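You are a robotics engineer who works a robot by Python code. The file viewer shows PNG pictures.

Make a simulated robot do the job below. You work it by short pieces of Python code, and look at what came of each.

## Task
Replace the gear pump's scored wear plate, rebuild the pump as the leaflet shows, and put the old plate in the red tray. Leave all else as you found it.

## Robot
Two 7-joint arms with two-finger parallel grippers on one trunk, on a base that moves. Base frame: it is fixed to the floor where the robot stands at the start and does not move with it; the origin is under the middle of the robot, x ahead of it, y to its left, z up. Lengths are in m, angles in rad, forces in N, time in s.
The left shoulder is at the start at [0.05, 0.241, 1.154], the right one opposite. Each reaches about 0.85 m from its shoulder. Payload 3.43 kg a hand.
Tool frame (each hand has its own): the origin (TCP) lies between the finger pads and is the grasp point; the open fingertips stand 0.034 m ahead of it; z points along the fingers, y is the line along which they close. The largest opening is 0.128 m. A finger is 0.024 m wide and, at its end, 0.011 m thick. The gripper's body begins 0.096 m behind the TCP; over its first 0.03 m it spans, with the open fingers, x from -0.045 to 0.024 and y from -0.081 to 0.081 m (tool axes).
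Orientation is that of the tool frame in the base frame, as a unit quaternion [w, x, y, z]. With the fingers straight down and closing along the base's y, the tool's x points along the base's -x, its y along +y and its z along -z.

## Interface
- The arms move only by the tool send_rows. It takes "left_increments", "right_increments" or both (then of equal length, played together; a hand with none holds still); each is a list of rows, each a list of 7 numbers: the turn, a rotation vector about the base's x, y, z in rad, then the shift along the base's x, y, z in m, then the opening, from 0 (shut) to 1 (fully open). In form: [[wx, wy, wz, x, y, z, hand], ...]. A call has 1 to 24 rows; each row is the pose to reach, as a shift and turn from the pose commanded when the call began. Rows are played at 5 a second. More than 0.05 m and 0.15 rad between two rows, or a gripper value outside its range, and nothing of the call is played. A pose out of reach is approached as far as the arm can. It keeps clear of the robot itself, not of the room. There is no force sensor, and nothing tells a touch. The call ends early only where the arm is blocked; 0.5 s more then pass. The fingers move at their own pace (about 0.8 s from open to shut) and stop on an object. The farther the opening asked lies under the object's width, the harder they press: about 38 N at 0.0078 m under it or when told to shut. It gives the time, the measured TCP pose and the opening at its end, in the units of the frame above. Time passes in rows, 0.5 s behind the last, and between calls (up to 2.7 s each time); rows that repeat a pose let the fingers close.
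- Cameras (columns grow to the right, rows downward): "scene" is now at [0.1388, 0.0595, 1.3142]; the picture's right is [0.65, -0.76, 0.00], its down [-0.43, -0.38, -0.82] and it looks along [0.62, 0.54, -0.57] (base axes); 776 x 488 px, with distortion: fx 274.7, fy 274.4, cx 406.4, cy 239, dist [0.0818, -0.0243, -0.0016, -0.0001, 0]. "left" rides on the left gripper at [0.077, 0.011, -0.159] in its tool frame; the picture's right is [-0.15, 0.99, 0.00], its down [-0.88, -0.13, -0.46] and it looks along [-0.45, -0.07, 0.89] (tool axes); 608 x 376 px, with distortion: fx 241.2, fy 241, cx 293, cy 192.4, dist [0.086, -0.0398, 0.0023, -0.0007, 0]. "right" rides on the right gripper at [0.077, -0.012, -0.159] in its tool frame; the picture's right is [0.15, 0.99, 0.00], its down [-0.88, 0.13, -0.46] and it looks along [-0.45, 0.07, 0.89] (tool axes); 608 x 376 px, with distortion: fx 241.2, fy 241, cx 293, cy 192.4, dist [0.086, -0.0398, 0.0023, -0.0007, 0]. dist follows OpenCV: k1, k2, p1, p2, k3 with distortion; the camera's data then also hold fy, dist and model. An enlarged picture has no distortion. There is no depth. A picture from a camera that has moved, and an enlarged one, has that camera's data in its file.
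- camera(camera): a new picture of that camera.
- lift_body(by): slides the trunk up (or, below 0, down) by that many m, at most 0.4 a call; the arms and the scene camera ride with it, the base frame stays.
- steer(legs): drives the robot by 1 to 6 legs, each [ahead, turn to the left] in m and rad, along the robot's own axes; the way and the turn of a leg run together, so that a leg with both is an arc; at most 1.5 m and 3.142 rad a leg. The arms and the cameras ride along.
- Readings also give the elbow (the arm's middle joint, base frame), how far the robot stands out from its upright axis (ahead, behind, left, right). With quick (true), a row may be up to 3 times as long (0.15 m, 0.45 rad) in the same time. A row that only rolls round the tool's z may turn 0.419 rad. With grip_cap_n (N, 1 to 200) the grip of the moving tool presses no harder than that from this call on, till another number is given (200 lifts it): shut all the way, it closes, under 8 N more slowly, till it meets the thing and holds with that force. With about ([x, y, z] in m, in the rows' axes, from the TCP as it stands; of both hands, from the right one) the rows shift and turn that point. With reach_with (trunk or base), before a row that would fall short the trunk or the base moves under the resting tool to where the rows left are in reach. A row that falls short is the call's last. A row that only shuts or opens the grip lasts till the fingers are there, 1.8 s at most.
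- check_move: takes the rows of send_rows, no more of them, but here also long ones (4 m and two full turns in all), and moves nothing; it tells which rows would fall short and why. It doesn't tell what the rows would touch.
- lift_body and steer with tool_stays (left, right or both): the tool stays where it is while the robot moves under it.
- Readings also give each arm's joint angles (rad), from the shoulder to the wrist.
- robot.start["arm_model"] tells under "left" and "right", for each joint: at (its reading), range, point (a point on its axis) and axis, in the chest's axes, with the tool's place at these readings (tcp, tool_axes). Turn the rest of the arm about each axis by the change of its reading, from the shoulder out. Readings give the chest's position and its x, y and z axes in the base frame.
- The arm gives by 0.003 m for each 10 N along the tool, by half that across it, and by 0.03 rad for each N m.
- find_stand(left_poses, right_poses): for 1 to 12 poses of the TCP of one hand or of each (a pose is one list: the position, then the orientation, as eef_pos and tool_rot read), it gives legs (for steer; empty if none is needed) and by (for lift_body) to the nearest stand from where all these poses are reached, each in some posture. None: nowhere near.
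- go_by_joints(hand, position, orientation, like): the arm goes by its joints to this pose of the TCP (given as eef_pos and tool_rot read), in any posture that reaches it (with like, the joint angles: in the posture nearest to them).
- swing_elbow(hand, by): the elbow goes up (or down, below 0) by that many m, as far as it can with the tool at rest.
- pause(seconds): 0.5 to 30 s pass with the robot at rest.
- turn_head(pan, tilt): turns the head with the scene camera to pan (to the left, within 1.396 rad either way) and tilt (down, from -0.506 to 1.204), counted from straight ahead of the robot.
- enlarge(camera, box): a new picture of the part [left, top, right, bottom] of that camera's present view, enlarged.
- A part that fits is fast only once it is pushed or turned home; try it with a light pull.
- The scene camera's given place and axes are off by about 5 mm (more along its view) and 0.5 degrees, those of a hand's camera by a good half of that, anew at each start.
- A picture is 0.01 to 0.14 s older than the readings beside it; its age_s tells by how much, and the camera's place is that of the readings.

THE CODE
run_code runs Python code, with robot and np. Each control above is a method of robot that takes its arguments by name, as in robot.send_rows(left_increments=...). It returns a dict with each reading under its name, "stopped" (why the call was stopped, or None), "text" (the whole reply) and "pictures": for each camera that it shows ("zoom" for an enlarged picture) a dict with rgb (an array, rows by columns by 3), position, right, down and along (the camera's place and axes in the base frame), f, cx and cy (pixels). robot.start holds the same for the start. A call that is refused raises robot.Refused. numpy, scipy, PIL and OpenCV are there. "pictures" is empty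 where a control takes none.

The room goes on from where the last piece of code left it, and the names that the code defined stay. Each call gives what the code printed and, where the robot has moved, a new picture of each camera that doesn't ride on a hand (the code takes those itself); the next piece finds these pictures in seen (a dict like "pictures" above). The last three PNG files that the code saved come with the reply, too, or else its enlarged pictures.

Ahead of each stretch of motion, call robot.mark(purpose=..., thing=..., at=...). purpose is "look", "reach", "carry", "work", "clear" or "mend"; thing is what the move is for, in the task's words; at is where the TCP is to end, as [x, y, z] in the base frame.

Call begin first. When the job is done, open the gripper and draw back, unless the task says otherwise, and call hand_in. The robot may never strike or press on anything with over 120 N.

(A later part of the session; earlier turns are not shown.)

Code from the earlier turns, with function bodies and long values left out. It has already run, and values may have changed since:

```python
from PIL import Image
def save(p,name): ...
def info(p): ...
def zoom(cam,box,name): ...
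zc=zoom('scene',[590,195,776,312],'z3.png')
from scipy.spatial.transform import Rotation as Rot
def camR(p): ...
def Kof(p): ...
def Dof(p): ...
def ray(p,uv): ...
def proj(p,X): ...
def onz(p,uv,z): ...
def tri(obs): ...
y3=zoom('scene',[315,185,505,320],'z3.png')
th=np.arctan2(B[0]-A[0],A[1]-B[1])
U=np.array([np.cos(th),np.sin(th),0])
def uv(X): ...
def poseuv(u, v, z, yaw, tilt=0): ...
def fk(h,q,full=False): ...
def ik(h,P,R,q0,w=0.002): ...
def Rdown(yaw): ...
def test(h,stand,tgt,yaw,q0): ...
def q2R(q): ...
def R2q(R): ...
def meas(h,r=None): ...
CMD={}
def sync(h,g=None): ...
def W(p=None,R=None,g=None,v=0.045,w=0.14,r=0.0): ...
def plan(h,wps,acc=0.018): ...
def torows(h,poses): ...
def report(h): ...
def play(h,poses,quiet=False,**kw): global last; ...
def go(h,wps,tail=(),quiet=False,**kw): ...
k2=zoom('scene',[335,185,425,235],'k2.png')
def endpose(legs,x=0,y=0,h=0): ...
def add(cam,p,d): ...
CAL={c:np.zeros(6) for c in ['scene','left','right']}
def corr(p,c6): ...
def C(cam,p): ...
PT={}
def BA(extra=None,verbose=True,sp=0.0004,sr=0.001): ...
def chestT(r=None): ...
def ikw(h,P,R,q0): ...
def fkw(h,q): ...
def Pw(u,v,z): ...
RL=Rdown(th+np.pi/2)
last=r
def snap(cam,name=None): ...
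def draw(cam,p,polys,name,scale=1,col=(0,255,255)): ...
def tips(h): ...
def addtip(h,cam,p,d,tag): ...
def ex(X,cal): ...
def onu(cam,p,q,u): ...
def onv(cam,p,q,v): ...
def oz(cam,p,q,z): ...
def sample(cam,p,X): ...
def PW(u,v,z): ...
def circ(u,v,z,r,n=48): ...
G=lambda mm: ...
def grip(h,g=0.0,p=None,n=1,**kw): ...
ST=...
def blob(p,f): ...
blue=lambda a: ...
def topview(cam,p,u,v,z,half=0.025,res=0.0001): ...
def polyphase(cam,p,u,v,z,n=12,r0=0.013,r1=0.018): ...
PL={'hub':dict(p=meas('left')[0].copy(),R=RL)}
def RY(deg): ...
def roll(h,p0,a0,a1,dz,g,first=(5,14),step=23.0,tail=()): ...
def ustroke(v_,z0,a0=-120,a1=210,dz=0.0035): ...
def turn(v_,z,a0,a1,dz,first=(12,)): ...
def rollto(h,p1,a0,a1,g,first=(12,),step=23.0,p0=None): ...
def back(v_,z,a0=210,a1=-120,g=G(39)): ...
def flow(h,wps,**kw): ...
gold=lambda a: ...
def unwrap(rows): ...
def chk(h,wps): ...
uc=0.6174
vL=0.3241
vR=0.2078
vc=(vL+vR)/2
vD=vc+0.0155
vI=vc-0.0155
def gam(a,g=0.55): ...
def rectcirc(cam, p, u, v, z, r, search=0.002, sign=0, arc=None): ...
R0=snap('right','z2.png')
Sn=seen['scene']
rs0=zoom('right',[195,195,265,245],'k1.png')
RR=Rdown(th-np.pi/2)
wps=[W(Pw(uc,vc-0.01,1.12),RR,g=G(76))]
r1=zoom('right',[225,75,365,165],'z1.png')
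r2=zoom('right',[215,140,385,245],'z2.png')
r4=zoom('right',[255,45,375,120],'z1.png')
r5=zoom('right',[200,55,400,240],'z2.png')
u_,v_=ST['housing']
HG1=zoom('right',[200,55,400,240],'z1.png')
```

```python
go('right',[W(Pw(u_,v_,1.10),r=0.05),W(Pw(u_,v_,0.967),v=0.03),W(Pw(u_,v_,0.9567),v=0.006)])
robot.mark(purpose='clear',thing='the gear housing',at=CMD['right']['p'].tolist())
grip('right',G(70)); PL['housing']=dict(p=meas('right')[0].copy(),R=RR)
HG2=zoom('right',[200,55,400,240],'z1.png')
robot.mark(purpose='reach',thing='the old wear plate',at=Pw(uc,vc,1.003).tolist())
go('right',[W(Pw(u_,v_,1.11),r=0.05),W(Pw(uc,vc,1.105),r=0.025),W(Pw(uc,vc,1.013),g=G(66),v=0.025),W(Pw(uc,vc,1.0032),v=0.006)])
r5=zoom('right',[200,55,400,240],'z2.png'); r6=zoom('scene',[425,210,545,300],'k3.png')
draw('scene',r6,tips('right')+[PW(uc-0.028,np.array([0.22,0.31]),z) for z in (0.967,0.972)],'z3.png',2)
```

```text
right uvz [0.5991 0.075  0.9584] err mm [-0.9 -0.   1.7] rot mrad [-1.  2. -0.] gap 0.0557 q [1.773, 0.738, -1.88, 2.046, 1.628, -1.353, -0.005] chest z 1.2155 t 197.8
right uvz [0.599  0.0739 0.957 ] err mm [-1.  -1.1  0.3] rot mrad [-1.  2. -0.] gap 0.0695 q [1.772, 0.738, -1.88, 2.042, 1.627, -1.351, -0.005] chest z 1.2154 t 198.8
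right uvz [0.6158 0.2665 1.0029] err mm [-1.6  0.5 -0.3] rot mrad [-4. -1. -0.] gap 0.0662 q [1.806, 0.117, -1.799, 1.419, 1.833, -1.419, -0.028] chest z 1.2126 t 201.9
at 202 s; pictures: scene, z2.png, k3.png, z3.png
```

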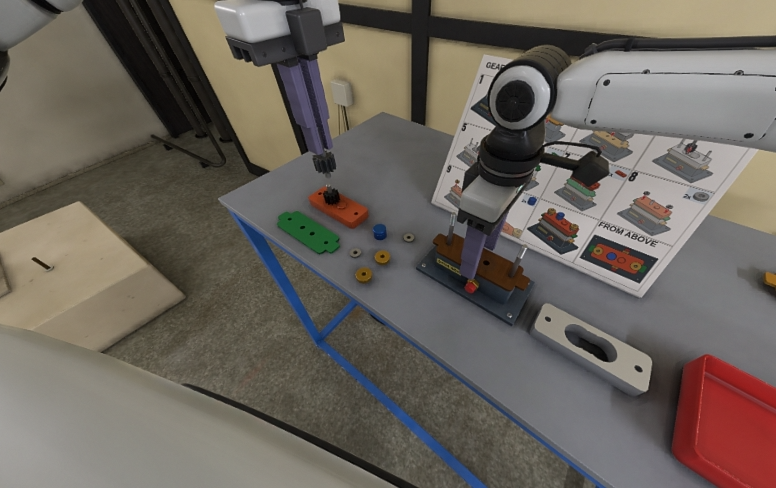

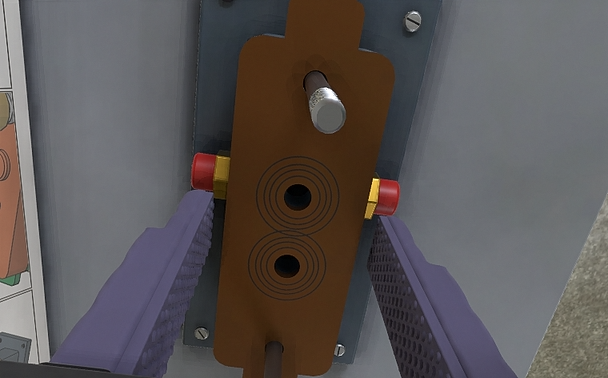

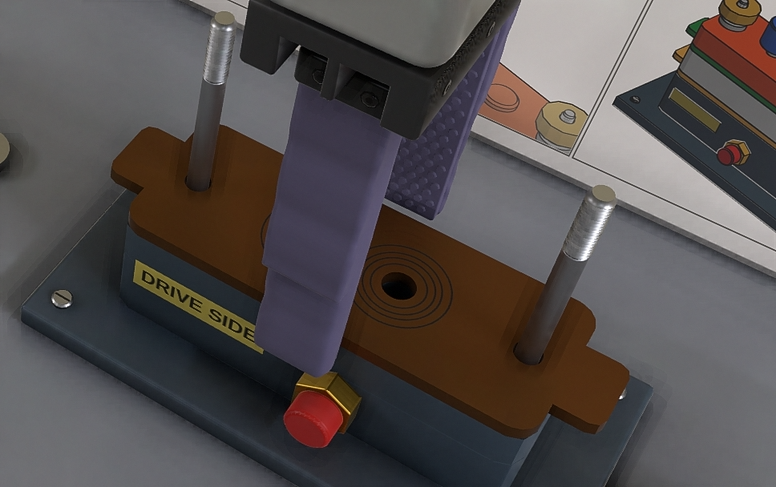

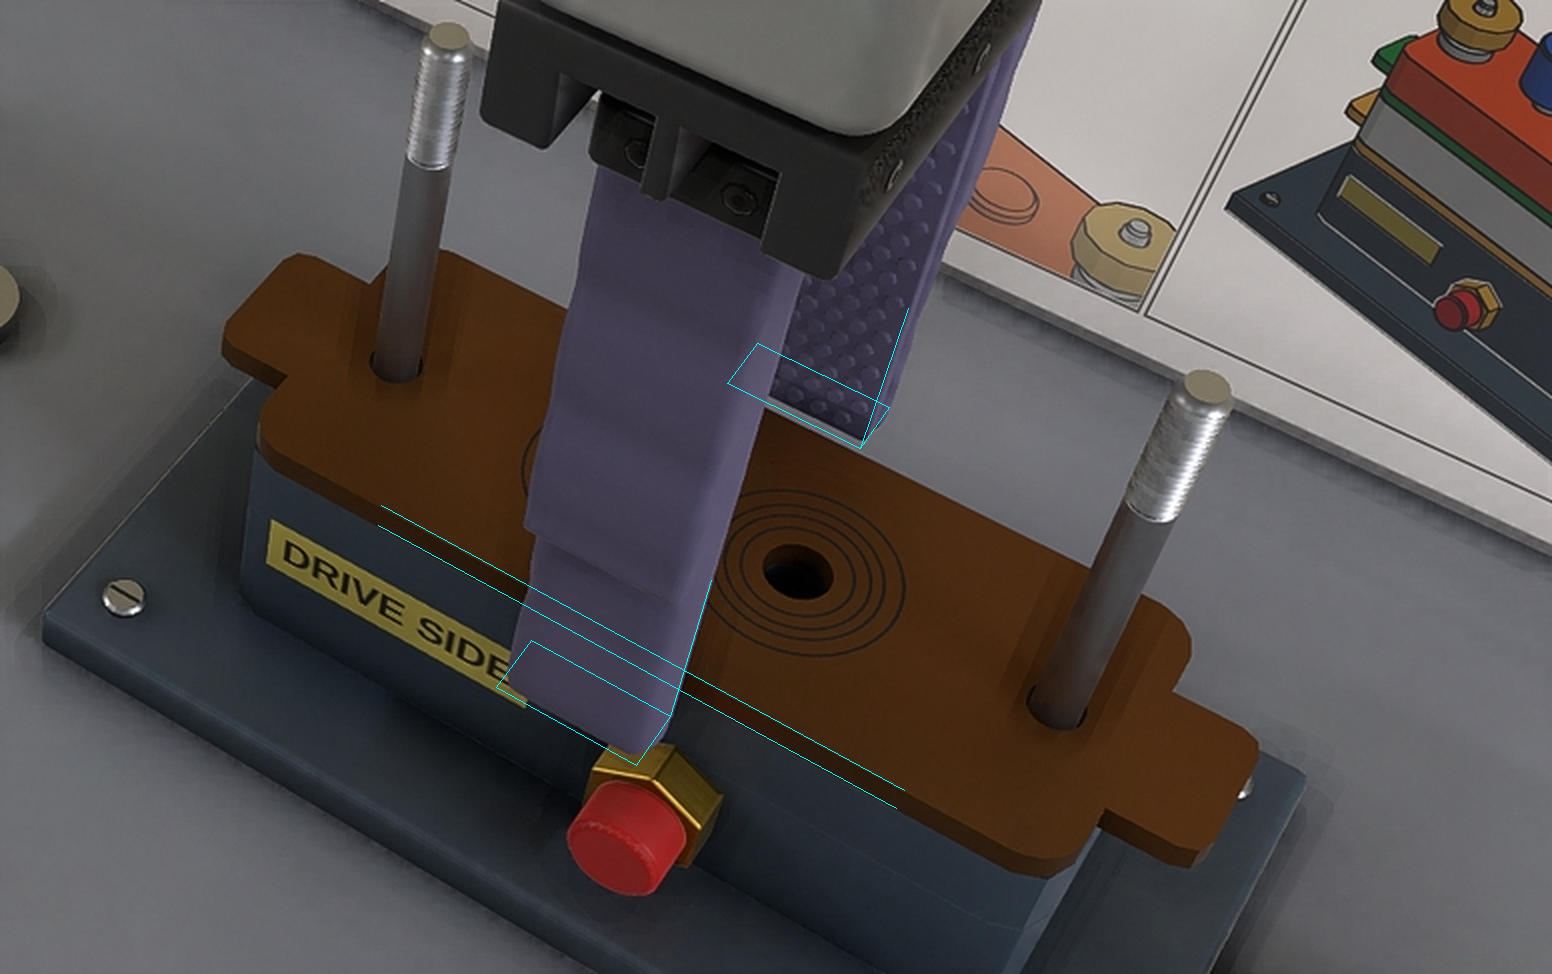

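```python
robot.mark(purpose='carry',thing='the old wear plate, to the red tray',at=Pw(0.595,-0.16,0.957).tolist())
grip('right',0.0); og=meas('right')
OP0=zoom('right',[200,55,400,240],'k1.png')
go('right',[W(Pw(uc,vc,1.011),v=0.004)])
OP1=zoom('right',[200,55,400,240],'z1.png'); r6=zoom('scene',[425,210,545,300],'z2.png')
T0=zoom('right',[0,0,608,376],'k2.png') if False else None
for q in [(238,109),(312,147),(283,0),(395,0)]: print(oz('right',R0,q,0.952))
for q in [(100,408),(546,312),(455,183),(82,252)]: print(oz('scene',y3,q,0.952))
for q in [(118,460),(540,366)]: print(oz('scene',y3,q,0.917))
print('inner floor far corners',oz('scene',y3,(103,296),0.92),oz('scene',y3,(452,228),0.92))
print('new plate',[oz('scene',k2,q,0.934) for q in [(194,228),(314,208.5),(399,195.5),(513.5,177)]])
print([oz('scene',zc,q,0.934) for q in [(201,170),(293,191),(363,207),(464,230)]])
print('block',oz('scene',k2,(274,314),0.917),onu('scene',k2,(273,283),oz('scene',k2,(274,314),0.917)[0]),oz('scene',k2,(501,274),0.917))
```

```text
right uvz [0.6158 0.2667 1.003 ] err mm [-1.6  0.7 -0.2] rot mrad [-1.  2.  2.] gap 0.0551 q [1.805, 0.12, -1.796, 1.417, 1.834, -1.417, -0.031] chest z 1.2126 t 203.0
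right uvz [0.6168 0.2668 1.0112] err mm [-0.6  0.8  0.2] rot mrad [ 2.  1. -0.] gap 0.0551 q [1.815, 0.124, -1.784, 1.417, 1.843, -1.431, -0.033] chest z 1.2126 t 203.9
[ 0.6628 -0.0458  0.952 ]
[ 0.5275 -0.0403  0.952 ]
[ 0.6517 -0.1998  0.952 ]
[ 0.5179 -0.2609  0.952 ]
[ 0.533  -0.0347  0.952 ]
[ 0.5237 -0.2754  0.952 ]
[ 0.6626 -0.2809  0.952 ]
[ 0.6683 -0.0396  0.952 ]
[ 0.5298 -0.038   0.917 ]
[ 0.5188 -0.2725  0.917 ]
inner floor far corners [ 0.6633 -0.0466  0.92  ] [ 0.6569 -0.2776  0.92  ]
new plate [array([ 0.9004, -0.1545,  0.934 ]), array([ 0.9008, -0.1971,  0.934 ]), array([ 0.9005, -0.2278,  0.934 ]), array([ 0.9009, -0.2705,  0.934 ])]
[array([ 0.902 , -0.1532,  0.934 ]), array([ 0.9017, -0.1958,  0.934 ]), array([ 0.9015, -0.2268,  0.934 ]), array([ 0.9013, -0.2694,  0.934 ])]
block [ 0.8613 -0.1724  0.917 ] [ 0.8613 -0.173   0.9288] [ 0.8624 -0.2533  0.917 ]
at 204 s; pictures: scene, k1.png, z1.png, z2.png
```

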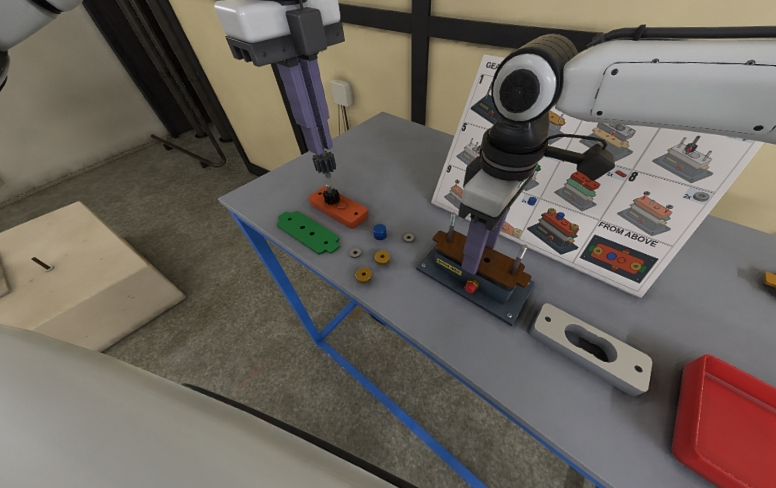

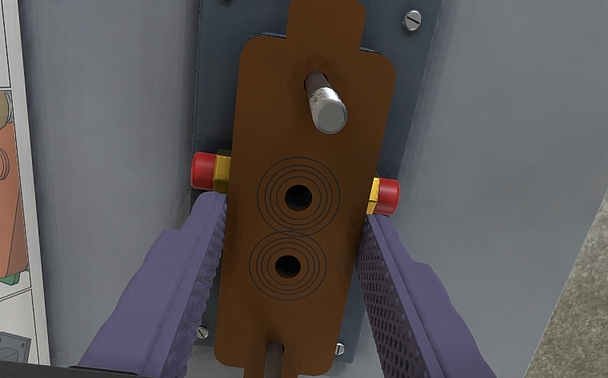

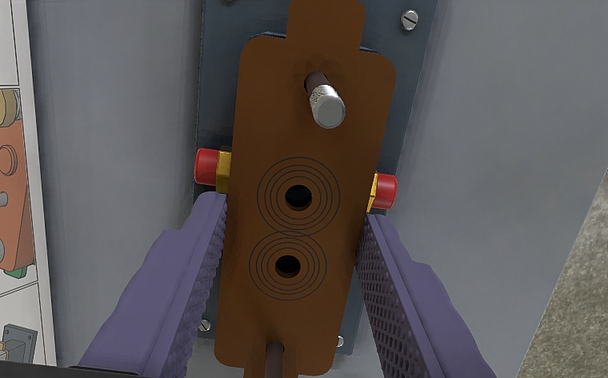

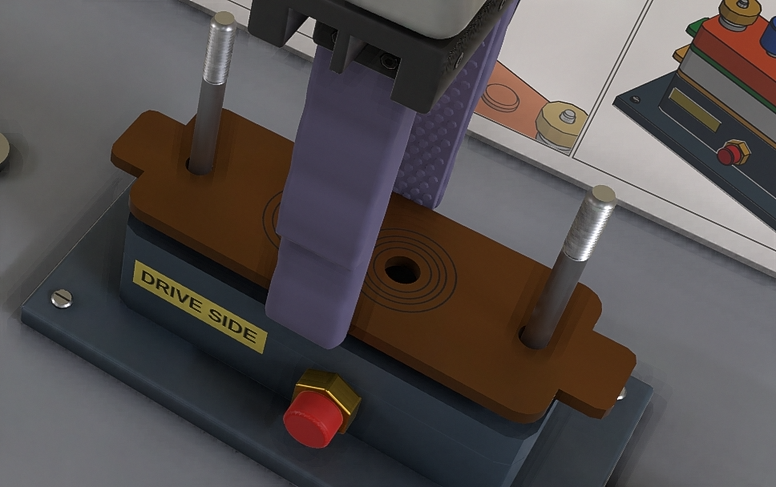

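```python
RT=Rot.from_euler('z',np.radians(-2.2)).as_matrix()@RR
go('right',[W(Pw(uc,vc,1.10),v=0.012)])
OP2=zoom('right',[200,55,400,240],'k1.png'); assert last['right_finger_gap']>0.053
go('right',[W(Pw(0.594,-0.158,1.10),RT,r=0.08),W(Pw(0.594,-0.158,0.99),v=0.03)])
t1=snap('right','z1.png'); t2=zoom('right',[180,30,420,250],'z2.png')
```

```text
right uvz [0.6173 0.2661 1.101 ] err mm [-0.1  0.1  1. ] rot mrad [ 2.  1. -0.] gap 0.0551 q [1.953, 0.115, -1.7, 1.337, 1.962, -1.58, -0.084] chest z 1.2123 t 205.9
right uvz [ 0.5936 -0.1574  0.9901] err mm [-0.4  0.6  0.1] rot mrad [-4. -1.  1.] gap 0.0551 q [1.861, 1.562, -1.813, 2.232, 1.597, -1.611, -0.576] chest z 1.2131 t 209.1
at 209 s; pictures: scene, k1.png, z1.png, z2.png
```

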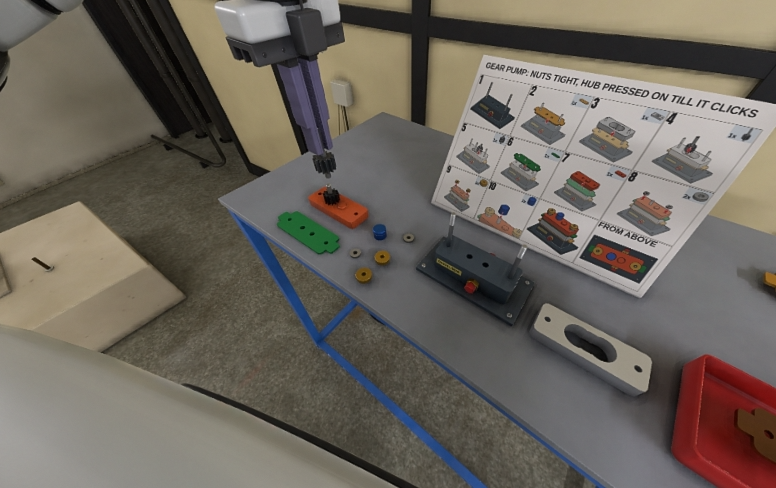

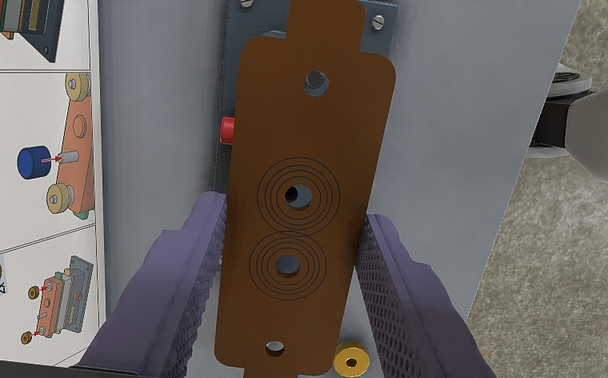

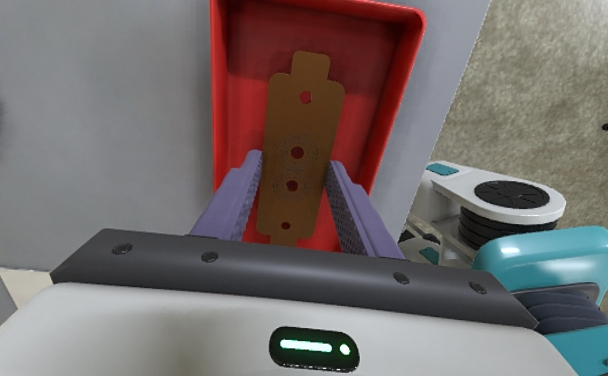

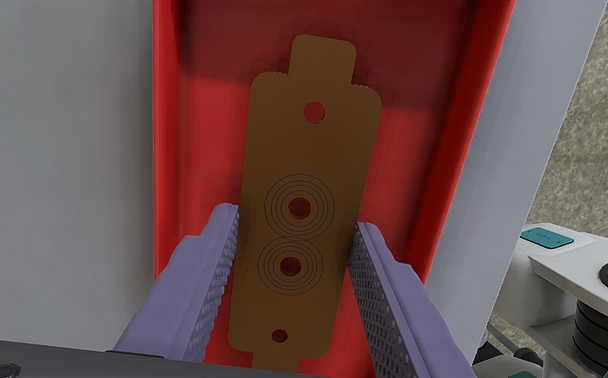

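```python
go('right',[W(Pw(0.594,-0.158,0.964),v=0.015),W(Pw(0.594,-0.158,0.9565),v=0.005)])
t1=zoom('right',[200,55,400,240],'k1.png')
robot.mark(purpose='clear',thing='the old wear plate',at=Pw(0.62,-0.17,1.05).tolist())
grip('right',G(66))
t2=zoom('right',[200,55,400,240],'z1.png')
BS=zoom('scene',[425,210,545,300],'z2.png')
print(rectcirc('scene',BS,uc,vD,0.967,0.0055,0.002),rectcirc('scene',BS,uc,vI,0.967,0.0055,0.002))
un,vn=0.901,-0.212
chk('right',[W(Pw(0.594,-0.158,1.04),r=0.05),W(Pw(un,vn,1.03),RR,r=0.02),W(Pw(un,vn,0.965))])
print(robot.find_stand(right_poses=[list(Pw(un,vn,z))+R2q(RR) for z in (0.965,1.02)])['text'])
```

```text
right uvz [ 0.5935 -0.158   0.9567] err mm [-0.5  0.   0.2] rot mrad [-4.  2.  1.] gap 0.0551 q [1.784, 1.562, -1.859, 2.227, 1.525, -1.513, -0.579] chest z 1.2131 t 210.3
right uvz [ 0.5938 -0.1578  0.9566] err mm [-0.2  0.2  0.1] rot mrad [0. 0. 1.] gap 0.0657 q [1.782, 1.562, -1.859, 2.225, 1.527, -1.511, -0.581] chest z 1.2131 t 210.8
[0.6172 0.2814 0.0055 2.9942] [0.6172 0.2508 0.0055 3.1154]
12 rows right hand would fall short: row 10, 11, 12 (row 10: the arm is stretched; short by 0.009 m and 0.0 rad; no clear posture reaches the last pose from here; it does with the base 0.1 m ahead and 0.0 to the left; it does with the tool turned by [0.052, -0.262, 0.0] rad about the base axes; with reach_with the robot looks for a place from which the rows are in reach)
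legs: [[0.0, 1.107], [-0.1677, 0.0], [0.0, -0.583]]
by: 0.0
at 211 s; pictures: scene, k1.png, z1.png, z2.png
```

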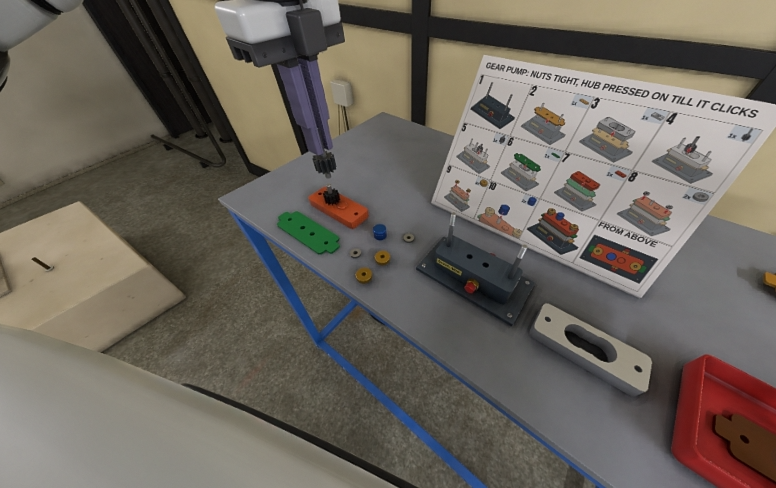

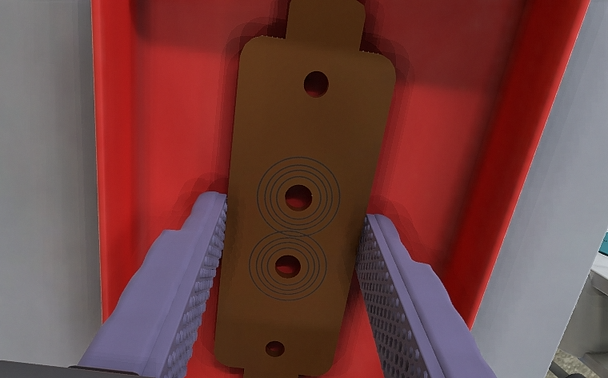

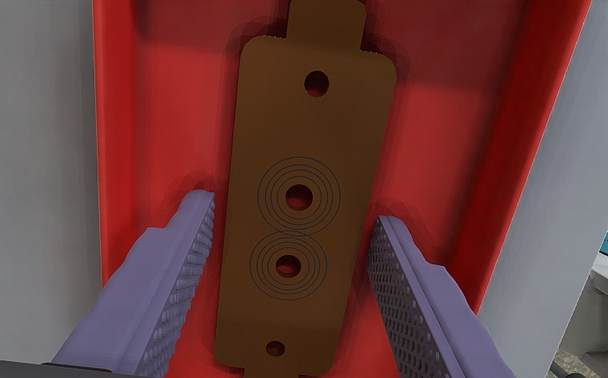

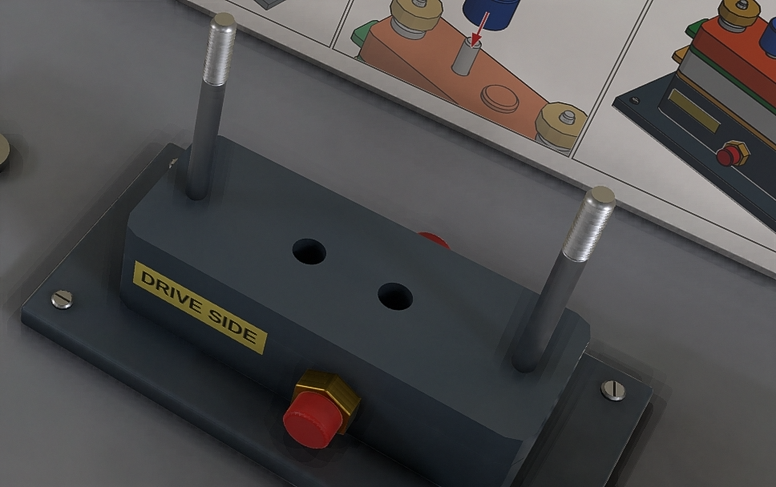

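```python
robot.mark(purpose='reach',thing='the new wear plate',at=Pw(un,vn,0.965).tolist())
dA=0.14
go('right',[W(Pw(0.594,-0.158,1.05),r=0.05),W(Pw(0.80,-0.29,1.05),Rot.from_euler('z',-dA).as_matrix()@RR,g=G(80))])
c0,Rc0=chestT(); xy0=last['robot x, y, heading']
r=robot.steer(legs=[[0,dA]]); last=r; print(r['stopped'],xy0,r['robot x, y, heading'])
c1,Rc1=chestT(); dR=Rc1@Rc0.T; print(c0,c1,Rot.from_matrix(dR).as_rotvec())
dRz=Rot.from_euler('z',Rot.from_matrix(dR).as_rotvec()[2]).as_matrix()
for h in ('left','right'):
    d=c1-c0; d[2]=0
    CMD[h]['p']=dRz@(CMD[h]['p']-c0)+c0+d; CMD[h]['R']=dRz@CMD[h]['R']; report(h)
n1=snap('right','z1.png'); n2=zoom('right',[160,40,340,220],'z2.png')
```

```text
right uvz [ 0.8004 -0.2901  1.0516] err mm [ 0.4 -0.1  1.6] rot mrad [0. 3. 4.] gap 0.0834 q [1.897, 1.157, -1.82, 1.066, 1.66, -1.679, -1.248] chest z 1.2128 t 213.6
None [0.1511, 0.1493, 0.491] [0.1503, 0.1489, 0.63]
[0.1497 0.1501 1.2128] [0.1495 0.1504 1.2128] [-0.0003 -0.0001  0.1383]
left uvz [0.4888 0.588  1.1498] err mm [ 0.7  0.2 -0.2] rot mrad [-1.  1. -0.] gap 0.0091 q [1.929, 0.878, -1.536, 1.539, 1.799, -1.885, -1.155] chest z 1.2128 t 214.9
right uvz [ 0.8493 -0.1987  1.0516] err mm [-0.7  1.1  1.6] rot mrad [0. 3. 3.] gap 0.0803 q [1.895, 1.155, -1.819, 1.061, 1.658, -1.681, -1.248] chest z 1.2128 t 214.9
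at 215 s; pictures: scene, z1.png, z2.png
```

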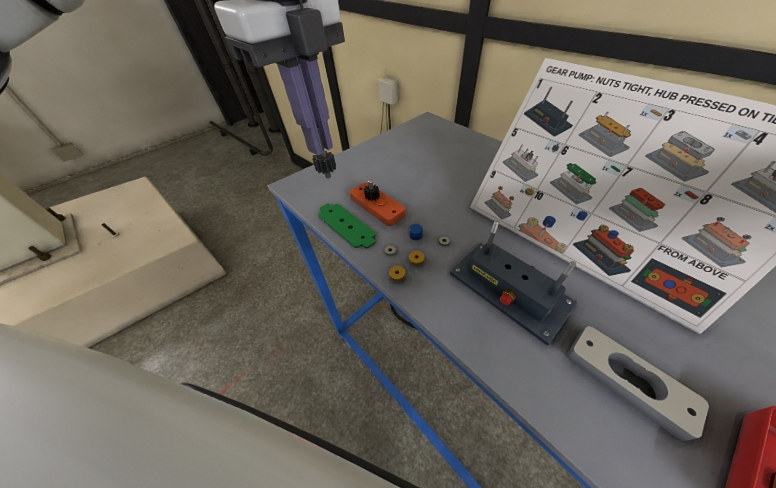

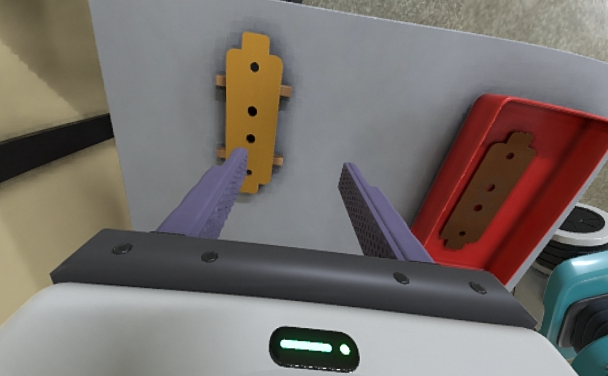

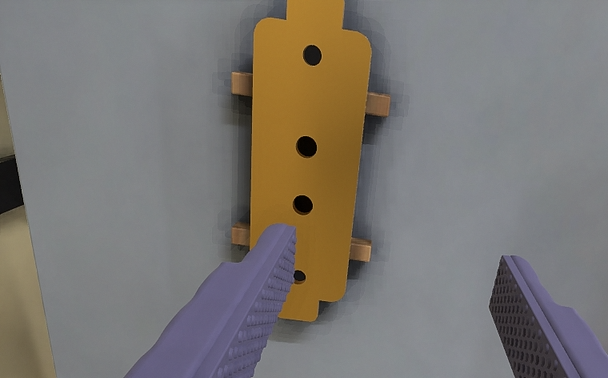

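```python
hs=[rectcirc('right',n2,un,vn+dv,0.934,rr,0.004) for dv,rr in [(-0.0581,0.0045),(-0.0155,0.0055),(0.0155,0.0055),(0.0581,0.0045)]]
print(np.array(hs))
for qa,qb in [((312,54.5),(513.5,177)),((306.5,146),(399,195.5)),((302.5,204),(314,208.5))]:
    X,e=tri([(C('right',n2),qa),(C('scene',k2),qb)]); print(uv(X),e)
```

```text
[[ 0.8992 -0.2706  0.0045  4.04  ]
 [ 0.8991 -0.2282  0.0053  3.6785]
 [ 0.899  -0.1977  0.0053  3.5134]
 [ 0.8988 -0.1553  0.0043  2.364 ]]
[ 0.8991 -0.2704  0.9348] [0.0004457829642034761, 0.00044578296420343886]
[ 0.899  -0.2281  0.9346] [0.0006212005272168455, 0.0006212005272168502]
[ 0.8991 -0.1975  0.9345] [0.0008182682985231644, 0.0008182682985231703]
at 215 s; pictures: none, as the robot has not moved
```

```python
un,vn=0.8995,-0.2135
wps=[W(Pw(un,vn,1.01),RR,r=0.02,v=0.03),W(Pw(un,vn,0.974),g=G(68),v=0.02),W(Pw(un,vn,0.9648),v=0.006)]
if chk('right',wps): go('right',wps)
n3=zoom('right',[200,55,400,240],'z1.png')
def holes(cam,p,u,v,z,s=0.003):
    return np.array([rectcirc(cam,p,u,v+dv,z,rr,s) for dv,rr in [(-0.0581,0.0045),(-0.0153,0.0054),(0.0153,0.0054),(0.0581,0.0045)]])
P=uv(meas('right')[0]); hs=holes('right',n3,un,vn,0.934); print(hs,P)
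P0=uv(og[0]); print(holes('right',OP0,uc,vc,0.972),P0)
Image.fromarray(np.hstack([OP0['rgb'][:,150:450],n3['rgb'][:,150:450]])).resize((1200,756),Image.LANCZOS).save('z2.png')
```

```text
7 rows every row is in reach
right uvz [ 0.8991 -0.2135  0.9675] err mm [-0.4 -0.   2.7] rot mrad [-7.  2. -0.] gap 0.0682 q [1.63, 0.96, -1.78, 0.639, 1.714, -1.506, -1.471] chest z 1.2128 t 216.8
[[ 0.9017 -0.2698  0.0042  3.5539]
 [ 0.9014 -0.2268  0.0054  3.0206]
 [ 0.9014 -0.1962  0.0054  3.3983]
 [ 0.9013 -0.1535  0.0045  3.3814]] [ 0.8991 -0.2135  0.9675]
[[0.6166 0.2075 0.0042 2.0663]
 [0.6162 0.2504 0.0054 2.7051]
 [0.6161 0.2809 0.0054 2.7391]
 [0.6161 0.3236 0.0045 1.2509]] [0.6158 0.2667 1.003 ]
at 217 s; pictures: scene, z1.png, z2.png
```

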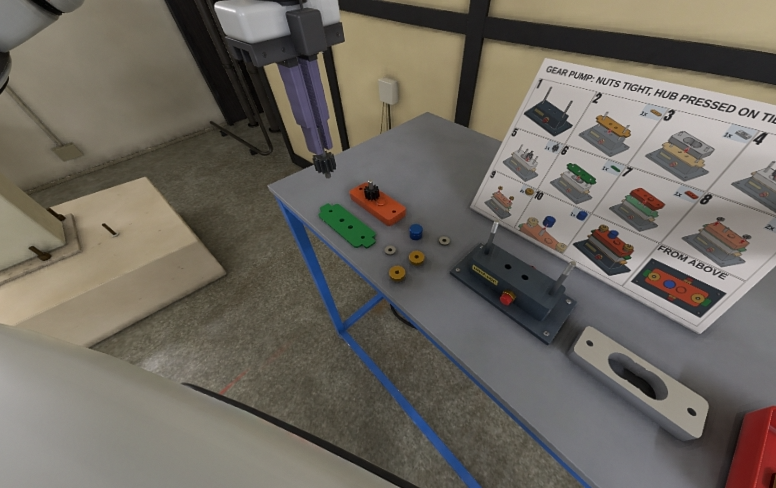

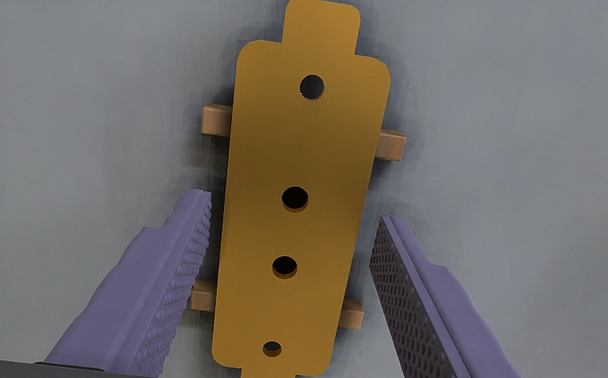

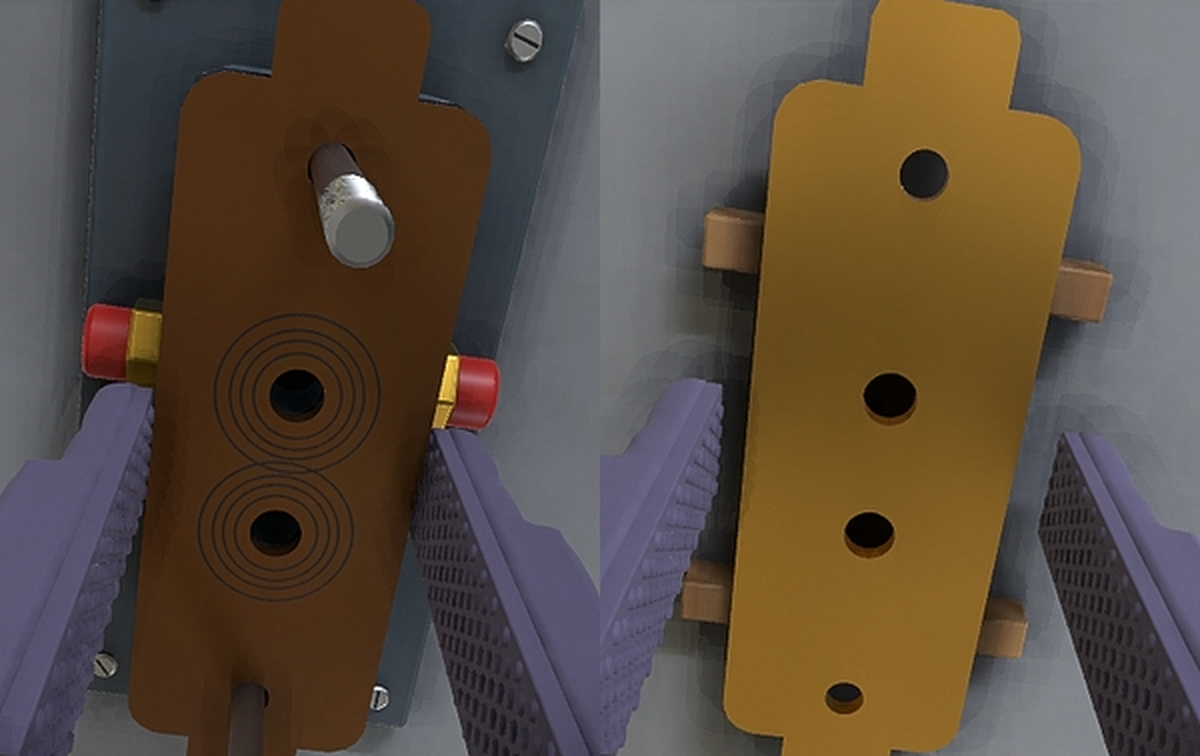

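```python
go('right',[W(CMD['right']['p']+Pw(0.0017,0.0022,-0.0032),v=0.003)])
n3=zoom('right',[200,55,400,240],'z1.png')
P=uv(meas('right')[0]); hs=holes('right',n3,un+0.001,vn+0.001,0.934); print(hs,P,hs[3,1]-hs[0,1])
Image.fromarray(np.hstack([OP0['rgb'][:,150:450],n3['rgb'][:,150:450]])).resize((1200,756),Image.LANCZOS).save('z2.png')
```

```text
right uvz [ 0.9017 -0.2115  0.9645] err mm [ 0.5 -0.2  2.9] rot mrad [-8.  4. -0.] gap 0.0682 q [1.618, 0.944, -1.777, 0.616, 1.717, -1.501, -1.48] chest z 1.2128 t 217.4
[[ 0.9006 -0.2714  0.0043  3.6057]
 [ 0.9005 -0.2289  0.0054  3.0924]
 [ 0.9005 -0.1985  0.0054  3.4525]
 [ 0.9004 -0.1561  0.0045  3.3477]] [ 0.9017 -0.2115  0.9645] 0.11530000000000004
at 217 s; pictures: scene, z1.png, z2.png
```

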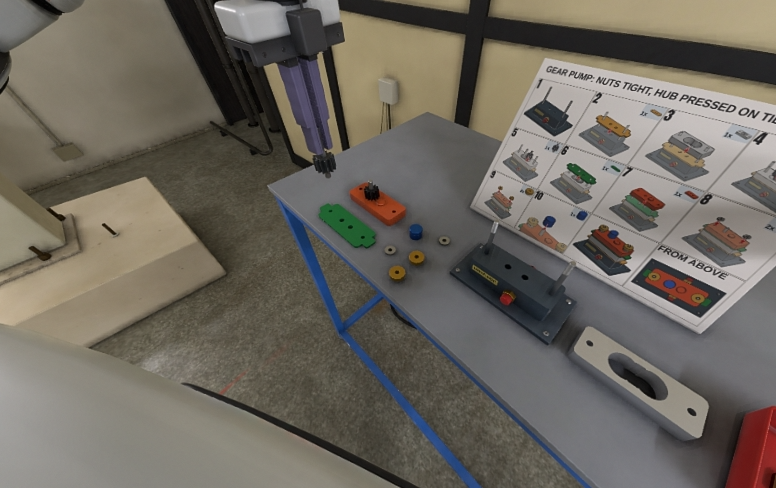

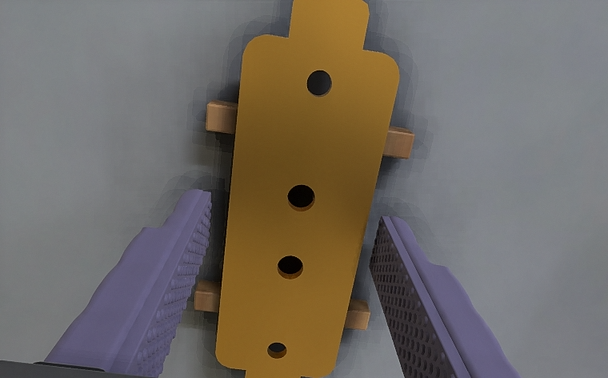

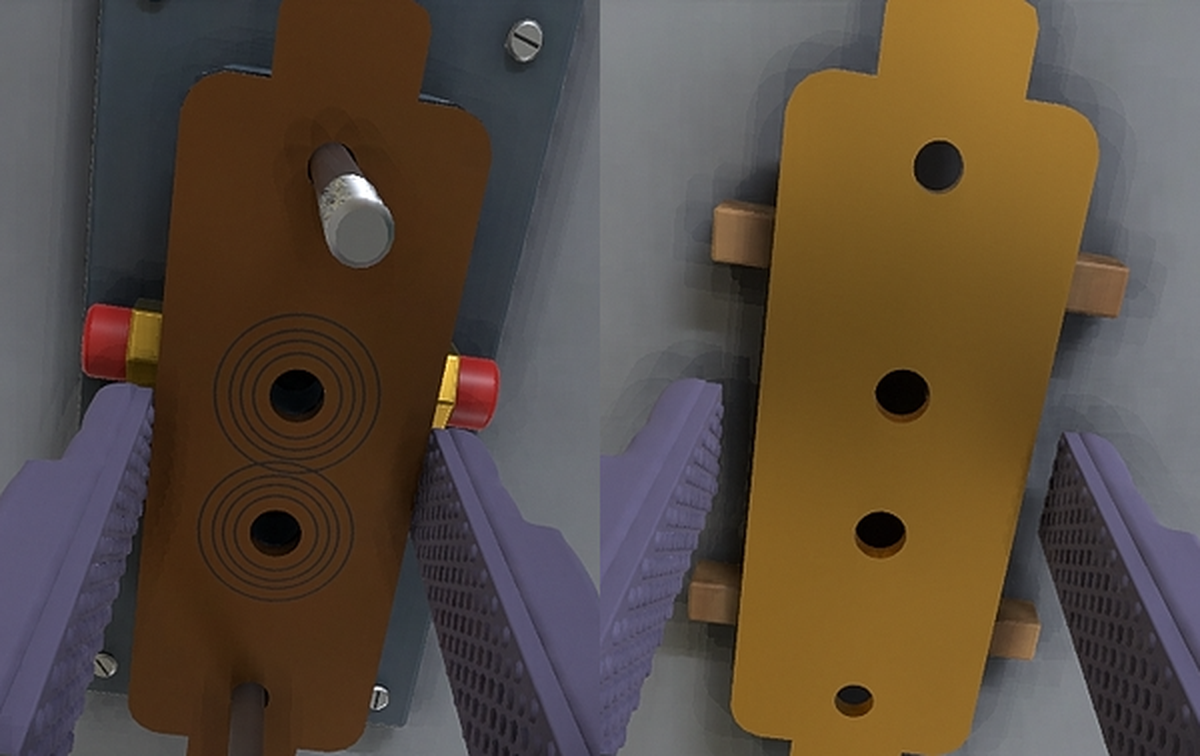

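```python
def mountof(h):
    # average the camera's place in the tool frame over stored (picture, reading) pairs
    P,R=meas(h); p=snap(h); return R.T@(np.array(p['position'])-P), camR(p)@R
MT={h:mountof(h) for h in ('left','right')}; print(MT)
def repose(h,p,P,R):
    q=dict(p); t,M=MT[h]; q['position']=P+R@t; q['right'],q['down'],q['along']=M@R.T; return q
def inhand(h,p,dz,layout,s=0.003,du=0,dv=0):
    R=RL if h=='left' else RR
    q=repose(h,p,Pw(0,0,1.0),R)
    return np.array([rectcirc(h,q,du,dv+d,1.0-dz,rr,s) for d,rr in layout])
LAY=[(-0.0581,0.0044),(-0.0153,0.0054),(0.0153,0.0054),(0.0581,0.0044)]
for nm,p in dict(old=OP2,oldtray=t1,new=n3).items():
    for dz in (0.029,0.031):
        hs=inhand('right',p,dz,LAY); print(nm,dz,np.round(hs[:,:2].T*1000,1).tolist(),round((hs[3,1]-hs[0,1])*1000,1))
```

```text
{'left': (array([ 0.0769,  0.0113, -0.1582]), array([[-0.1435,  0.9897,  0.002 ],
       [-0.8805, -0.1269, -0.4566],
       [-0.4516, -0.0673,  0.8897]])), 'right': (array([ 0.078 , -0.0107, -0.1581]), array([[ 0.1477,  0.9891,  0.0021],
       [-0.8797,  0.1323, -0.4569],
       [-0.4522,  0.0655,  0.8896]]))}
old 0.029 [[0.3, -0.0, -0.0, -0.2], [-59.6, -17.6, 12.4, 55.1]] 114.7
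old 0.031 [[0.2, -0.1, -0.2, -0.2], [-59.4, -16.9, 13.3, 55.6]] 115.0
oldtray 0.029 [[0.2, 0.1, -0.0, -0.3], [-59.3, -17.5, 12.4, 55.1]] 114.4
oldtray 0.031 [[-0.0, -0.1, -0.2, -0.3], [-59.1, -16.9, 13.3, 55.6]] 114.7
new 0.029 [[-0.9, -1.0, -1.1, -1.2], [-59.7, -17.6, 12.6, 55.1]] 114.8
new 0.031 [[-1.0, -1.2, -1.2, -1.3], [-59.6, -17.0, 13.6, 56.4]] 116.0
at 217 s; pictures: none, as the robot has not moved
```

```python
MT['left']=(np.array([0.077,0.011,-0.159]),MT['left'][1]); MT['right']=(np.array([0.077,-0.012,-0.159]),MT['right'][1])
robot.mark(purpose='carry',thing='the new wear plate, onto the studs',at=Pw(uc,vc,1.003).tolist())
p=CMD['right']['p']-0.001*U
grip('right',0.0,p=p); NP0=zoom('right',[200,55,400,240],'k1.png')
go('right',[W(p+[0,0,0.03],v=0.012)])
NP1=zoom('right',[200,55,400,240],'z1.png'); assert last['right_finger_gap']>0.053
wps=[W(Pw(0.61,-0.17,1.11),r=0.12),W(Pw(uc,vc,1.115),r=0.015),W(Pw(uc,vc,1.088),v=0.012)]
if chk('right',wps): go('right',wps)
NP2=zoom('right',[200,55,400,240],'z2.png'); s2=zoom('scene',[470,175,620,300],'z3.png')
```

```text
right uvz [ 0.8997 -0.2106  0.9652] err mm [-0.5  0.7  3.6] rot mrad [-4.  7. -0.] gap 0.0557 q [1.616, 0.942, -1.773, 0.606, 1.719, -1.506, -1.487] chest z 1.2128 t 218.4
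right uvz [ 0.9006 -0.2114  0.9951] err mm [ 0.4 -0.1  3.5] rot mrad [-2.  9. -0.] gap 0.0557 q [1.677, 0.944, -1.758, 0.613, 1.689, -1.573, -1.482] chest z 1.2127 t 219.6
20 rows every row is in reach
right uvz [0.618  0.2662 1.0904] err mm [0.6 0.3 2.4] rot mrad [ 0.  3. -0.] gap 0.0557 q [1.936, 0.316, -1.695, 1.518, 1.92, -1.583, 0.042] chest z 1.212 t 224.0
at 224 s; pictures: scene, z1.png, z2.png, z3.png
```

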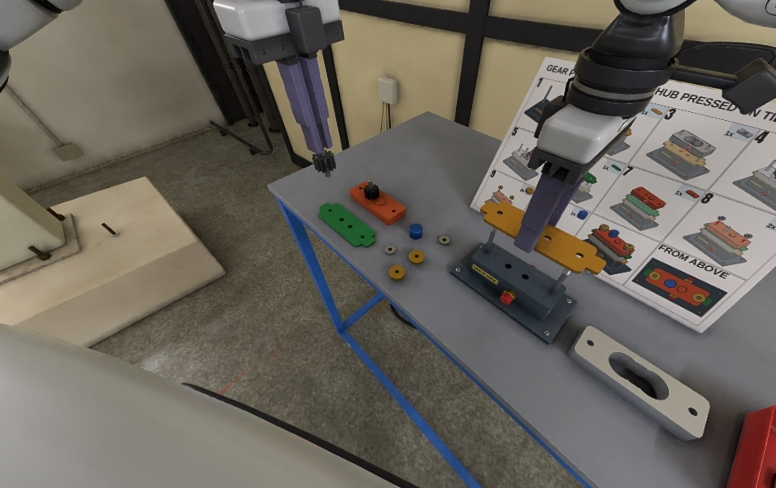

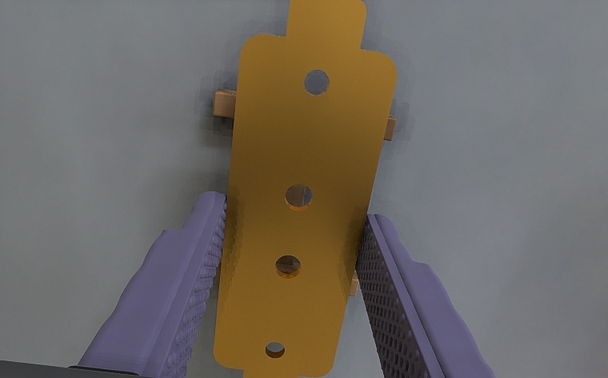

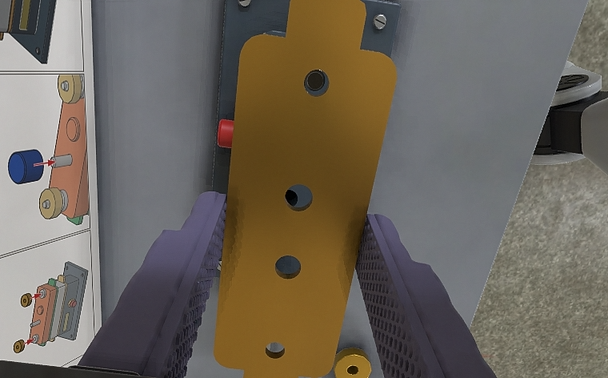

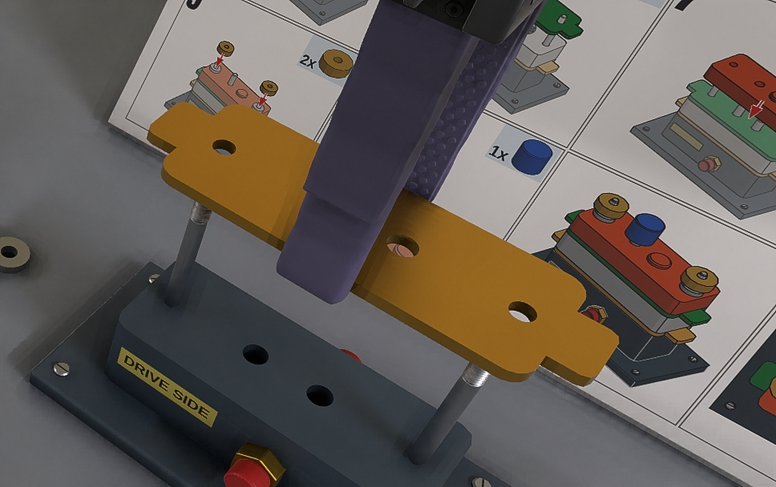

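```python
CMD['right']['p']=CMD['right']['p']+np.array([0,0,0.0025])
e1=zoom('right',[272,72,337,118],'z1.png'); e2=zoom('right',[258,200,323,240],'z2.png')
Pc=CMD['right']['p']; zt_=Pc[2]-0.0307
def now(h,p): return repose(h,p,CMD[h]['p'],CMD[h]['R'])
q=now('right',e1)
print('near hole',rectcirc('right',q,uc,vR,zt_,0.0044,0.003),'stud',rectcirc('right',q,uc,vR,1.045,0.003,0.003))
print('far hole',rectcirc('right',now('right',e2),uc,vL,zt_,0.0044,0.003))
q=now('right',NP2)
print('screw',oz('right',q,(380,21),0.9289),uv(PT['sNR']))
print('scene holes',rectcirc('scene',s2,uc,vR,zt_,0.0044,0.003),rectcirc('scene',s2,uc,vL,zt_,0.0044,0.003))
print('scene base holes',rectcirc('scene',s2,uc,vI,0.967,0.0054,0.003),rectcirc('scene',s2,uc,vD,0.967,0.0054,0.003))
```

```text
near hole [0.6185 0.2075 0.0046 2.9158] stud [0.6181 0.2074 0.0033 2.1864]
far hole [0.6181 0.3237 0.0046 2.7666]
screw [0.5801 0.1819 0.9289] [0.5785 0.1819 0.9285]
scene holes [0.6178 0.2077 0.0046 3.6652] [0.6187 0.3242 0.0046 2.9287]
scene base holes [0.6173 0.2511 0.0054 2.7548] [0.6172 0.2818 0.0054 2.6293]
at 224 s; pictures: z1.png, z2.png
```

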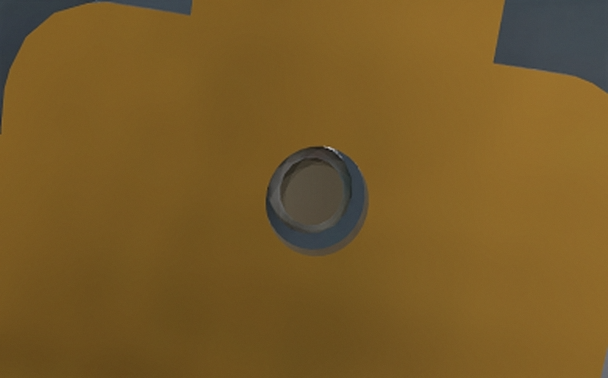

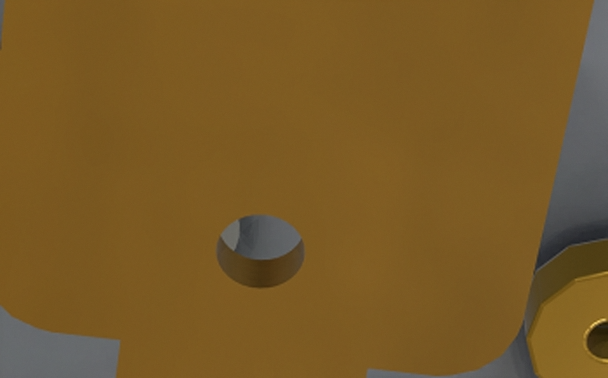

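```python
pb=Pw(uc-0.0004,vc-0.0001,0)
go('right',[W(pb+[0,0,1.084],v=0.006),W(pb+[0,0,1.070],v=0.004)])
NP3=zoom('right',[200,55,400,240],'z1.png'); s2=zoom('scene',[470,175,620,300],'z2.png')
```

```text
right uvz [0.6183 0.2659 1.0696] err mm [ 1.3  0.  -0.4] rot mrad [-1.  2.  2.] gap 0.0557 q [1.899, 0.321, -1.709, 1.543, 1.887, -1.55, 0.054] chest z 1.2119 t 225.3
at 225 s; pictures: scene, z1.png, z2.png
```

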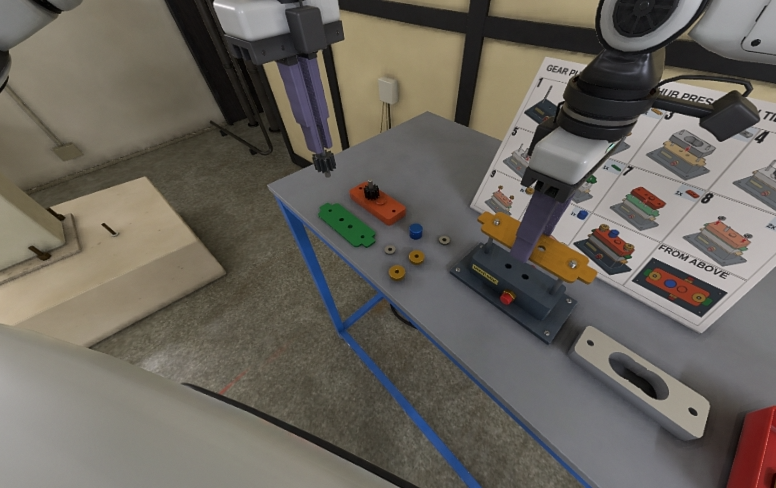

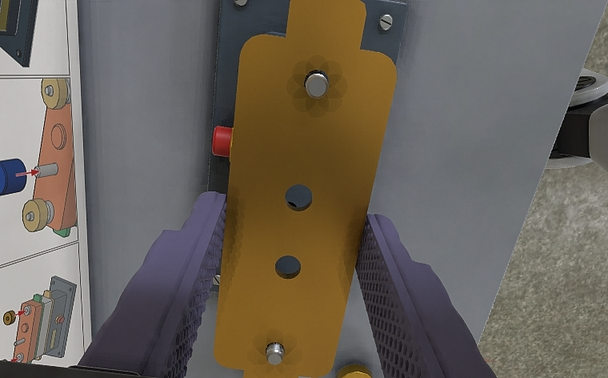

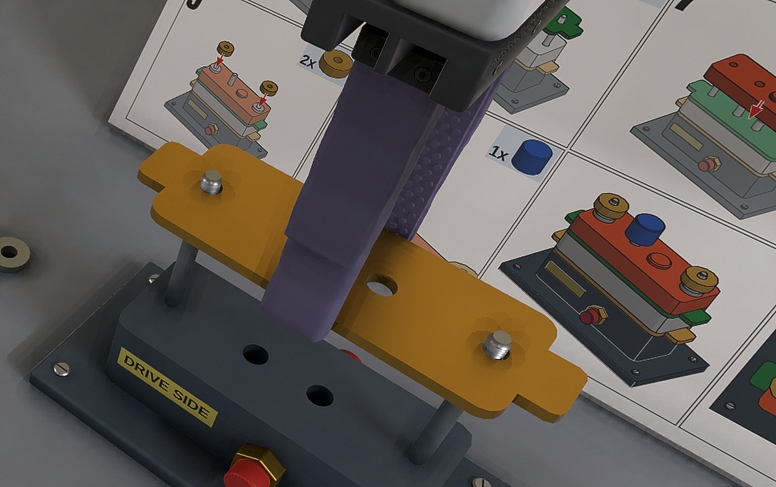

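```python
go('right',[W(pb+[0,0,1.010],v=0.012),W(pb+[0,0,1.0026],v=0.005)])
NP4=zoom('right',[200,55,400,240],'k1.png')
robot.mark(purpose='clear',thing='the new wear plate',at=CMD['right']['p'].tolist())
grip('right',G(68),quiet=True)
NP5=zoom('right',[200,55,400,240],'k1.png')
print(holes('right',now('right',NP5),uc,vc,0.972))
u_,v_=ST['housing']
robot.mark(purpose='reach',thing='the gear housing',at=Pw(u_,v_,0.9567).tolist())
go('right',[W(Pw(uc,vc,1.11),g=G(72),r=0.025,v=0.035),W(Pw(u_,v_,1.105),r=0.05),W(Pw(u_,v_,0.9567),v=0.03)])
HG3=zoom('right',[200,55,400,240],'k1.png'); s2=zoom('scene',[440,205,600,345],'z1.png')
Image.fromarray(np.hstack([HG2['rgb'][:,150:450],HG3['rgb'][:,150:450]])).resize((1200,756),Image.LANCZOS).save('z2.png')
LH=[(-0.0581,0.0045),(0.0581,0.0045)]
for p in (HG1,HG2,HG3): print(inhand('right',p,0.0158,LH))
```

```text
right uvz [0.6182 0.2651 1.002 ] err mm [ 1.2 -0.8 -0.6] rot mrad [-1.  2.  2.] gap 0.0557 q [1.785, 0.325, -1.775, 1.587, 1.777, -1.438, 0.086] chest z 1.2135 t 227.0
[[0.6179 0.2073 0.0045 2.8131]
 [0.6177 0.2498 0.0054 3.3569]
 [0.6176 0.2803 0.0054 3.6868]
 [0.6174 0.3231 0.0045 1.8443]]
right uvz [0.6004 0.0751 0.956 ] err mm [ 0.4  0.1 -0.7] rot mrad [ 0.  0. -0.] gap 0.0716 q [1.765, 0.955, -1.868, 2.171, 1.587, -1.395, 0.058] chest z 1.2132 t 230.8
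[[ 0.0013 -0.0576  0.0045  4.1305]
 [ 0.0009  0.0574  0.0045  3.7973]]
[[ 0.0011 -0.0576  0.0045  4.7445]
 [ 0.0006  0.0579  0.0043  3.5466]]
[[-0.0004 -0.0572  0.0045  4.7914]
 [-0.0011  0.0586  0.0045  3.2212]]
at 231 s; pictures: scene, k1.png, z1.png, z2.png
```

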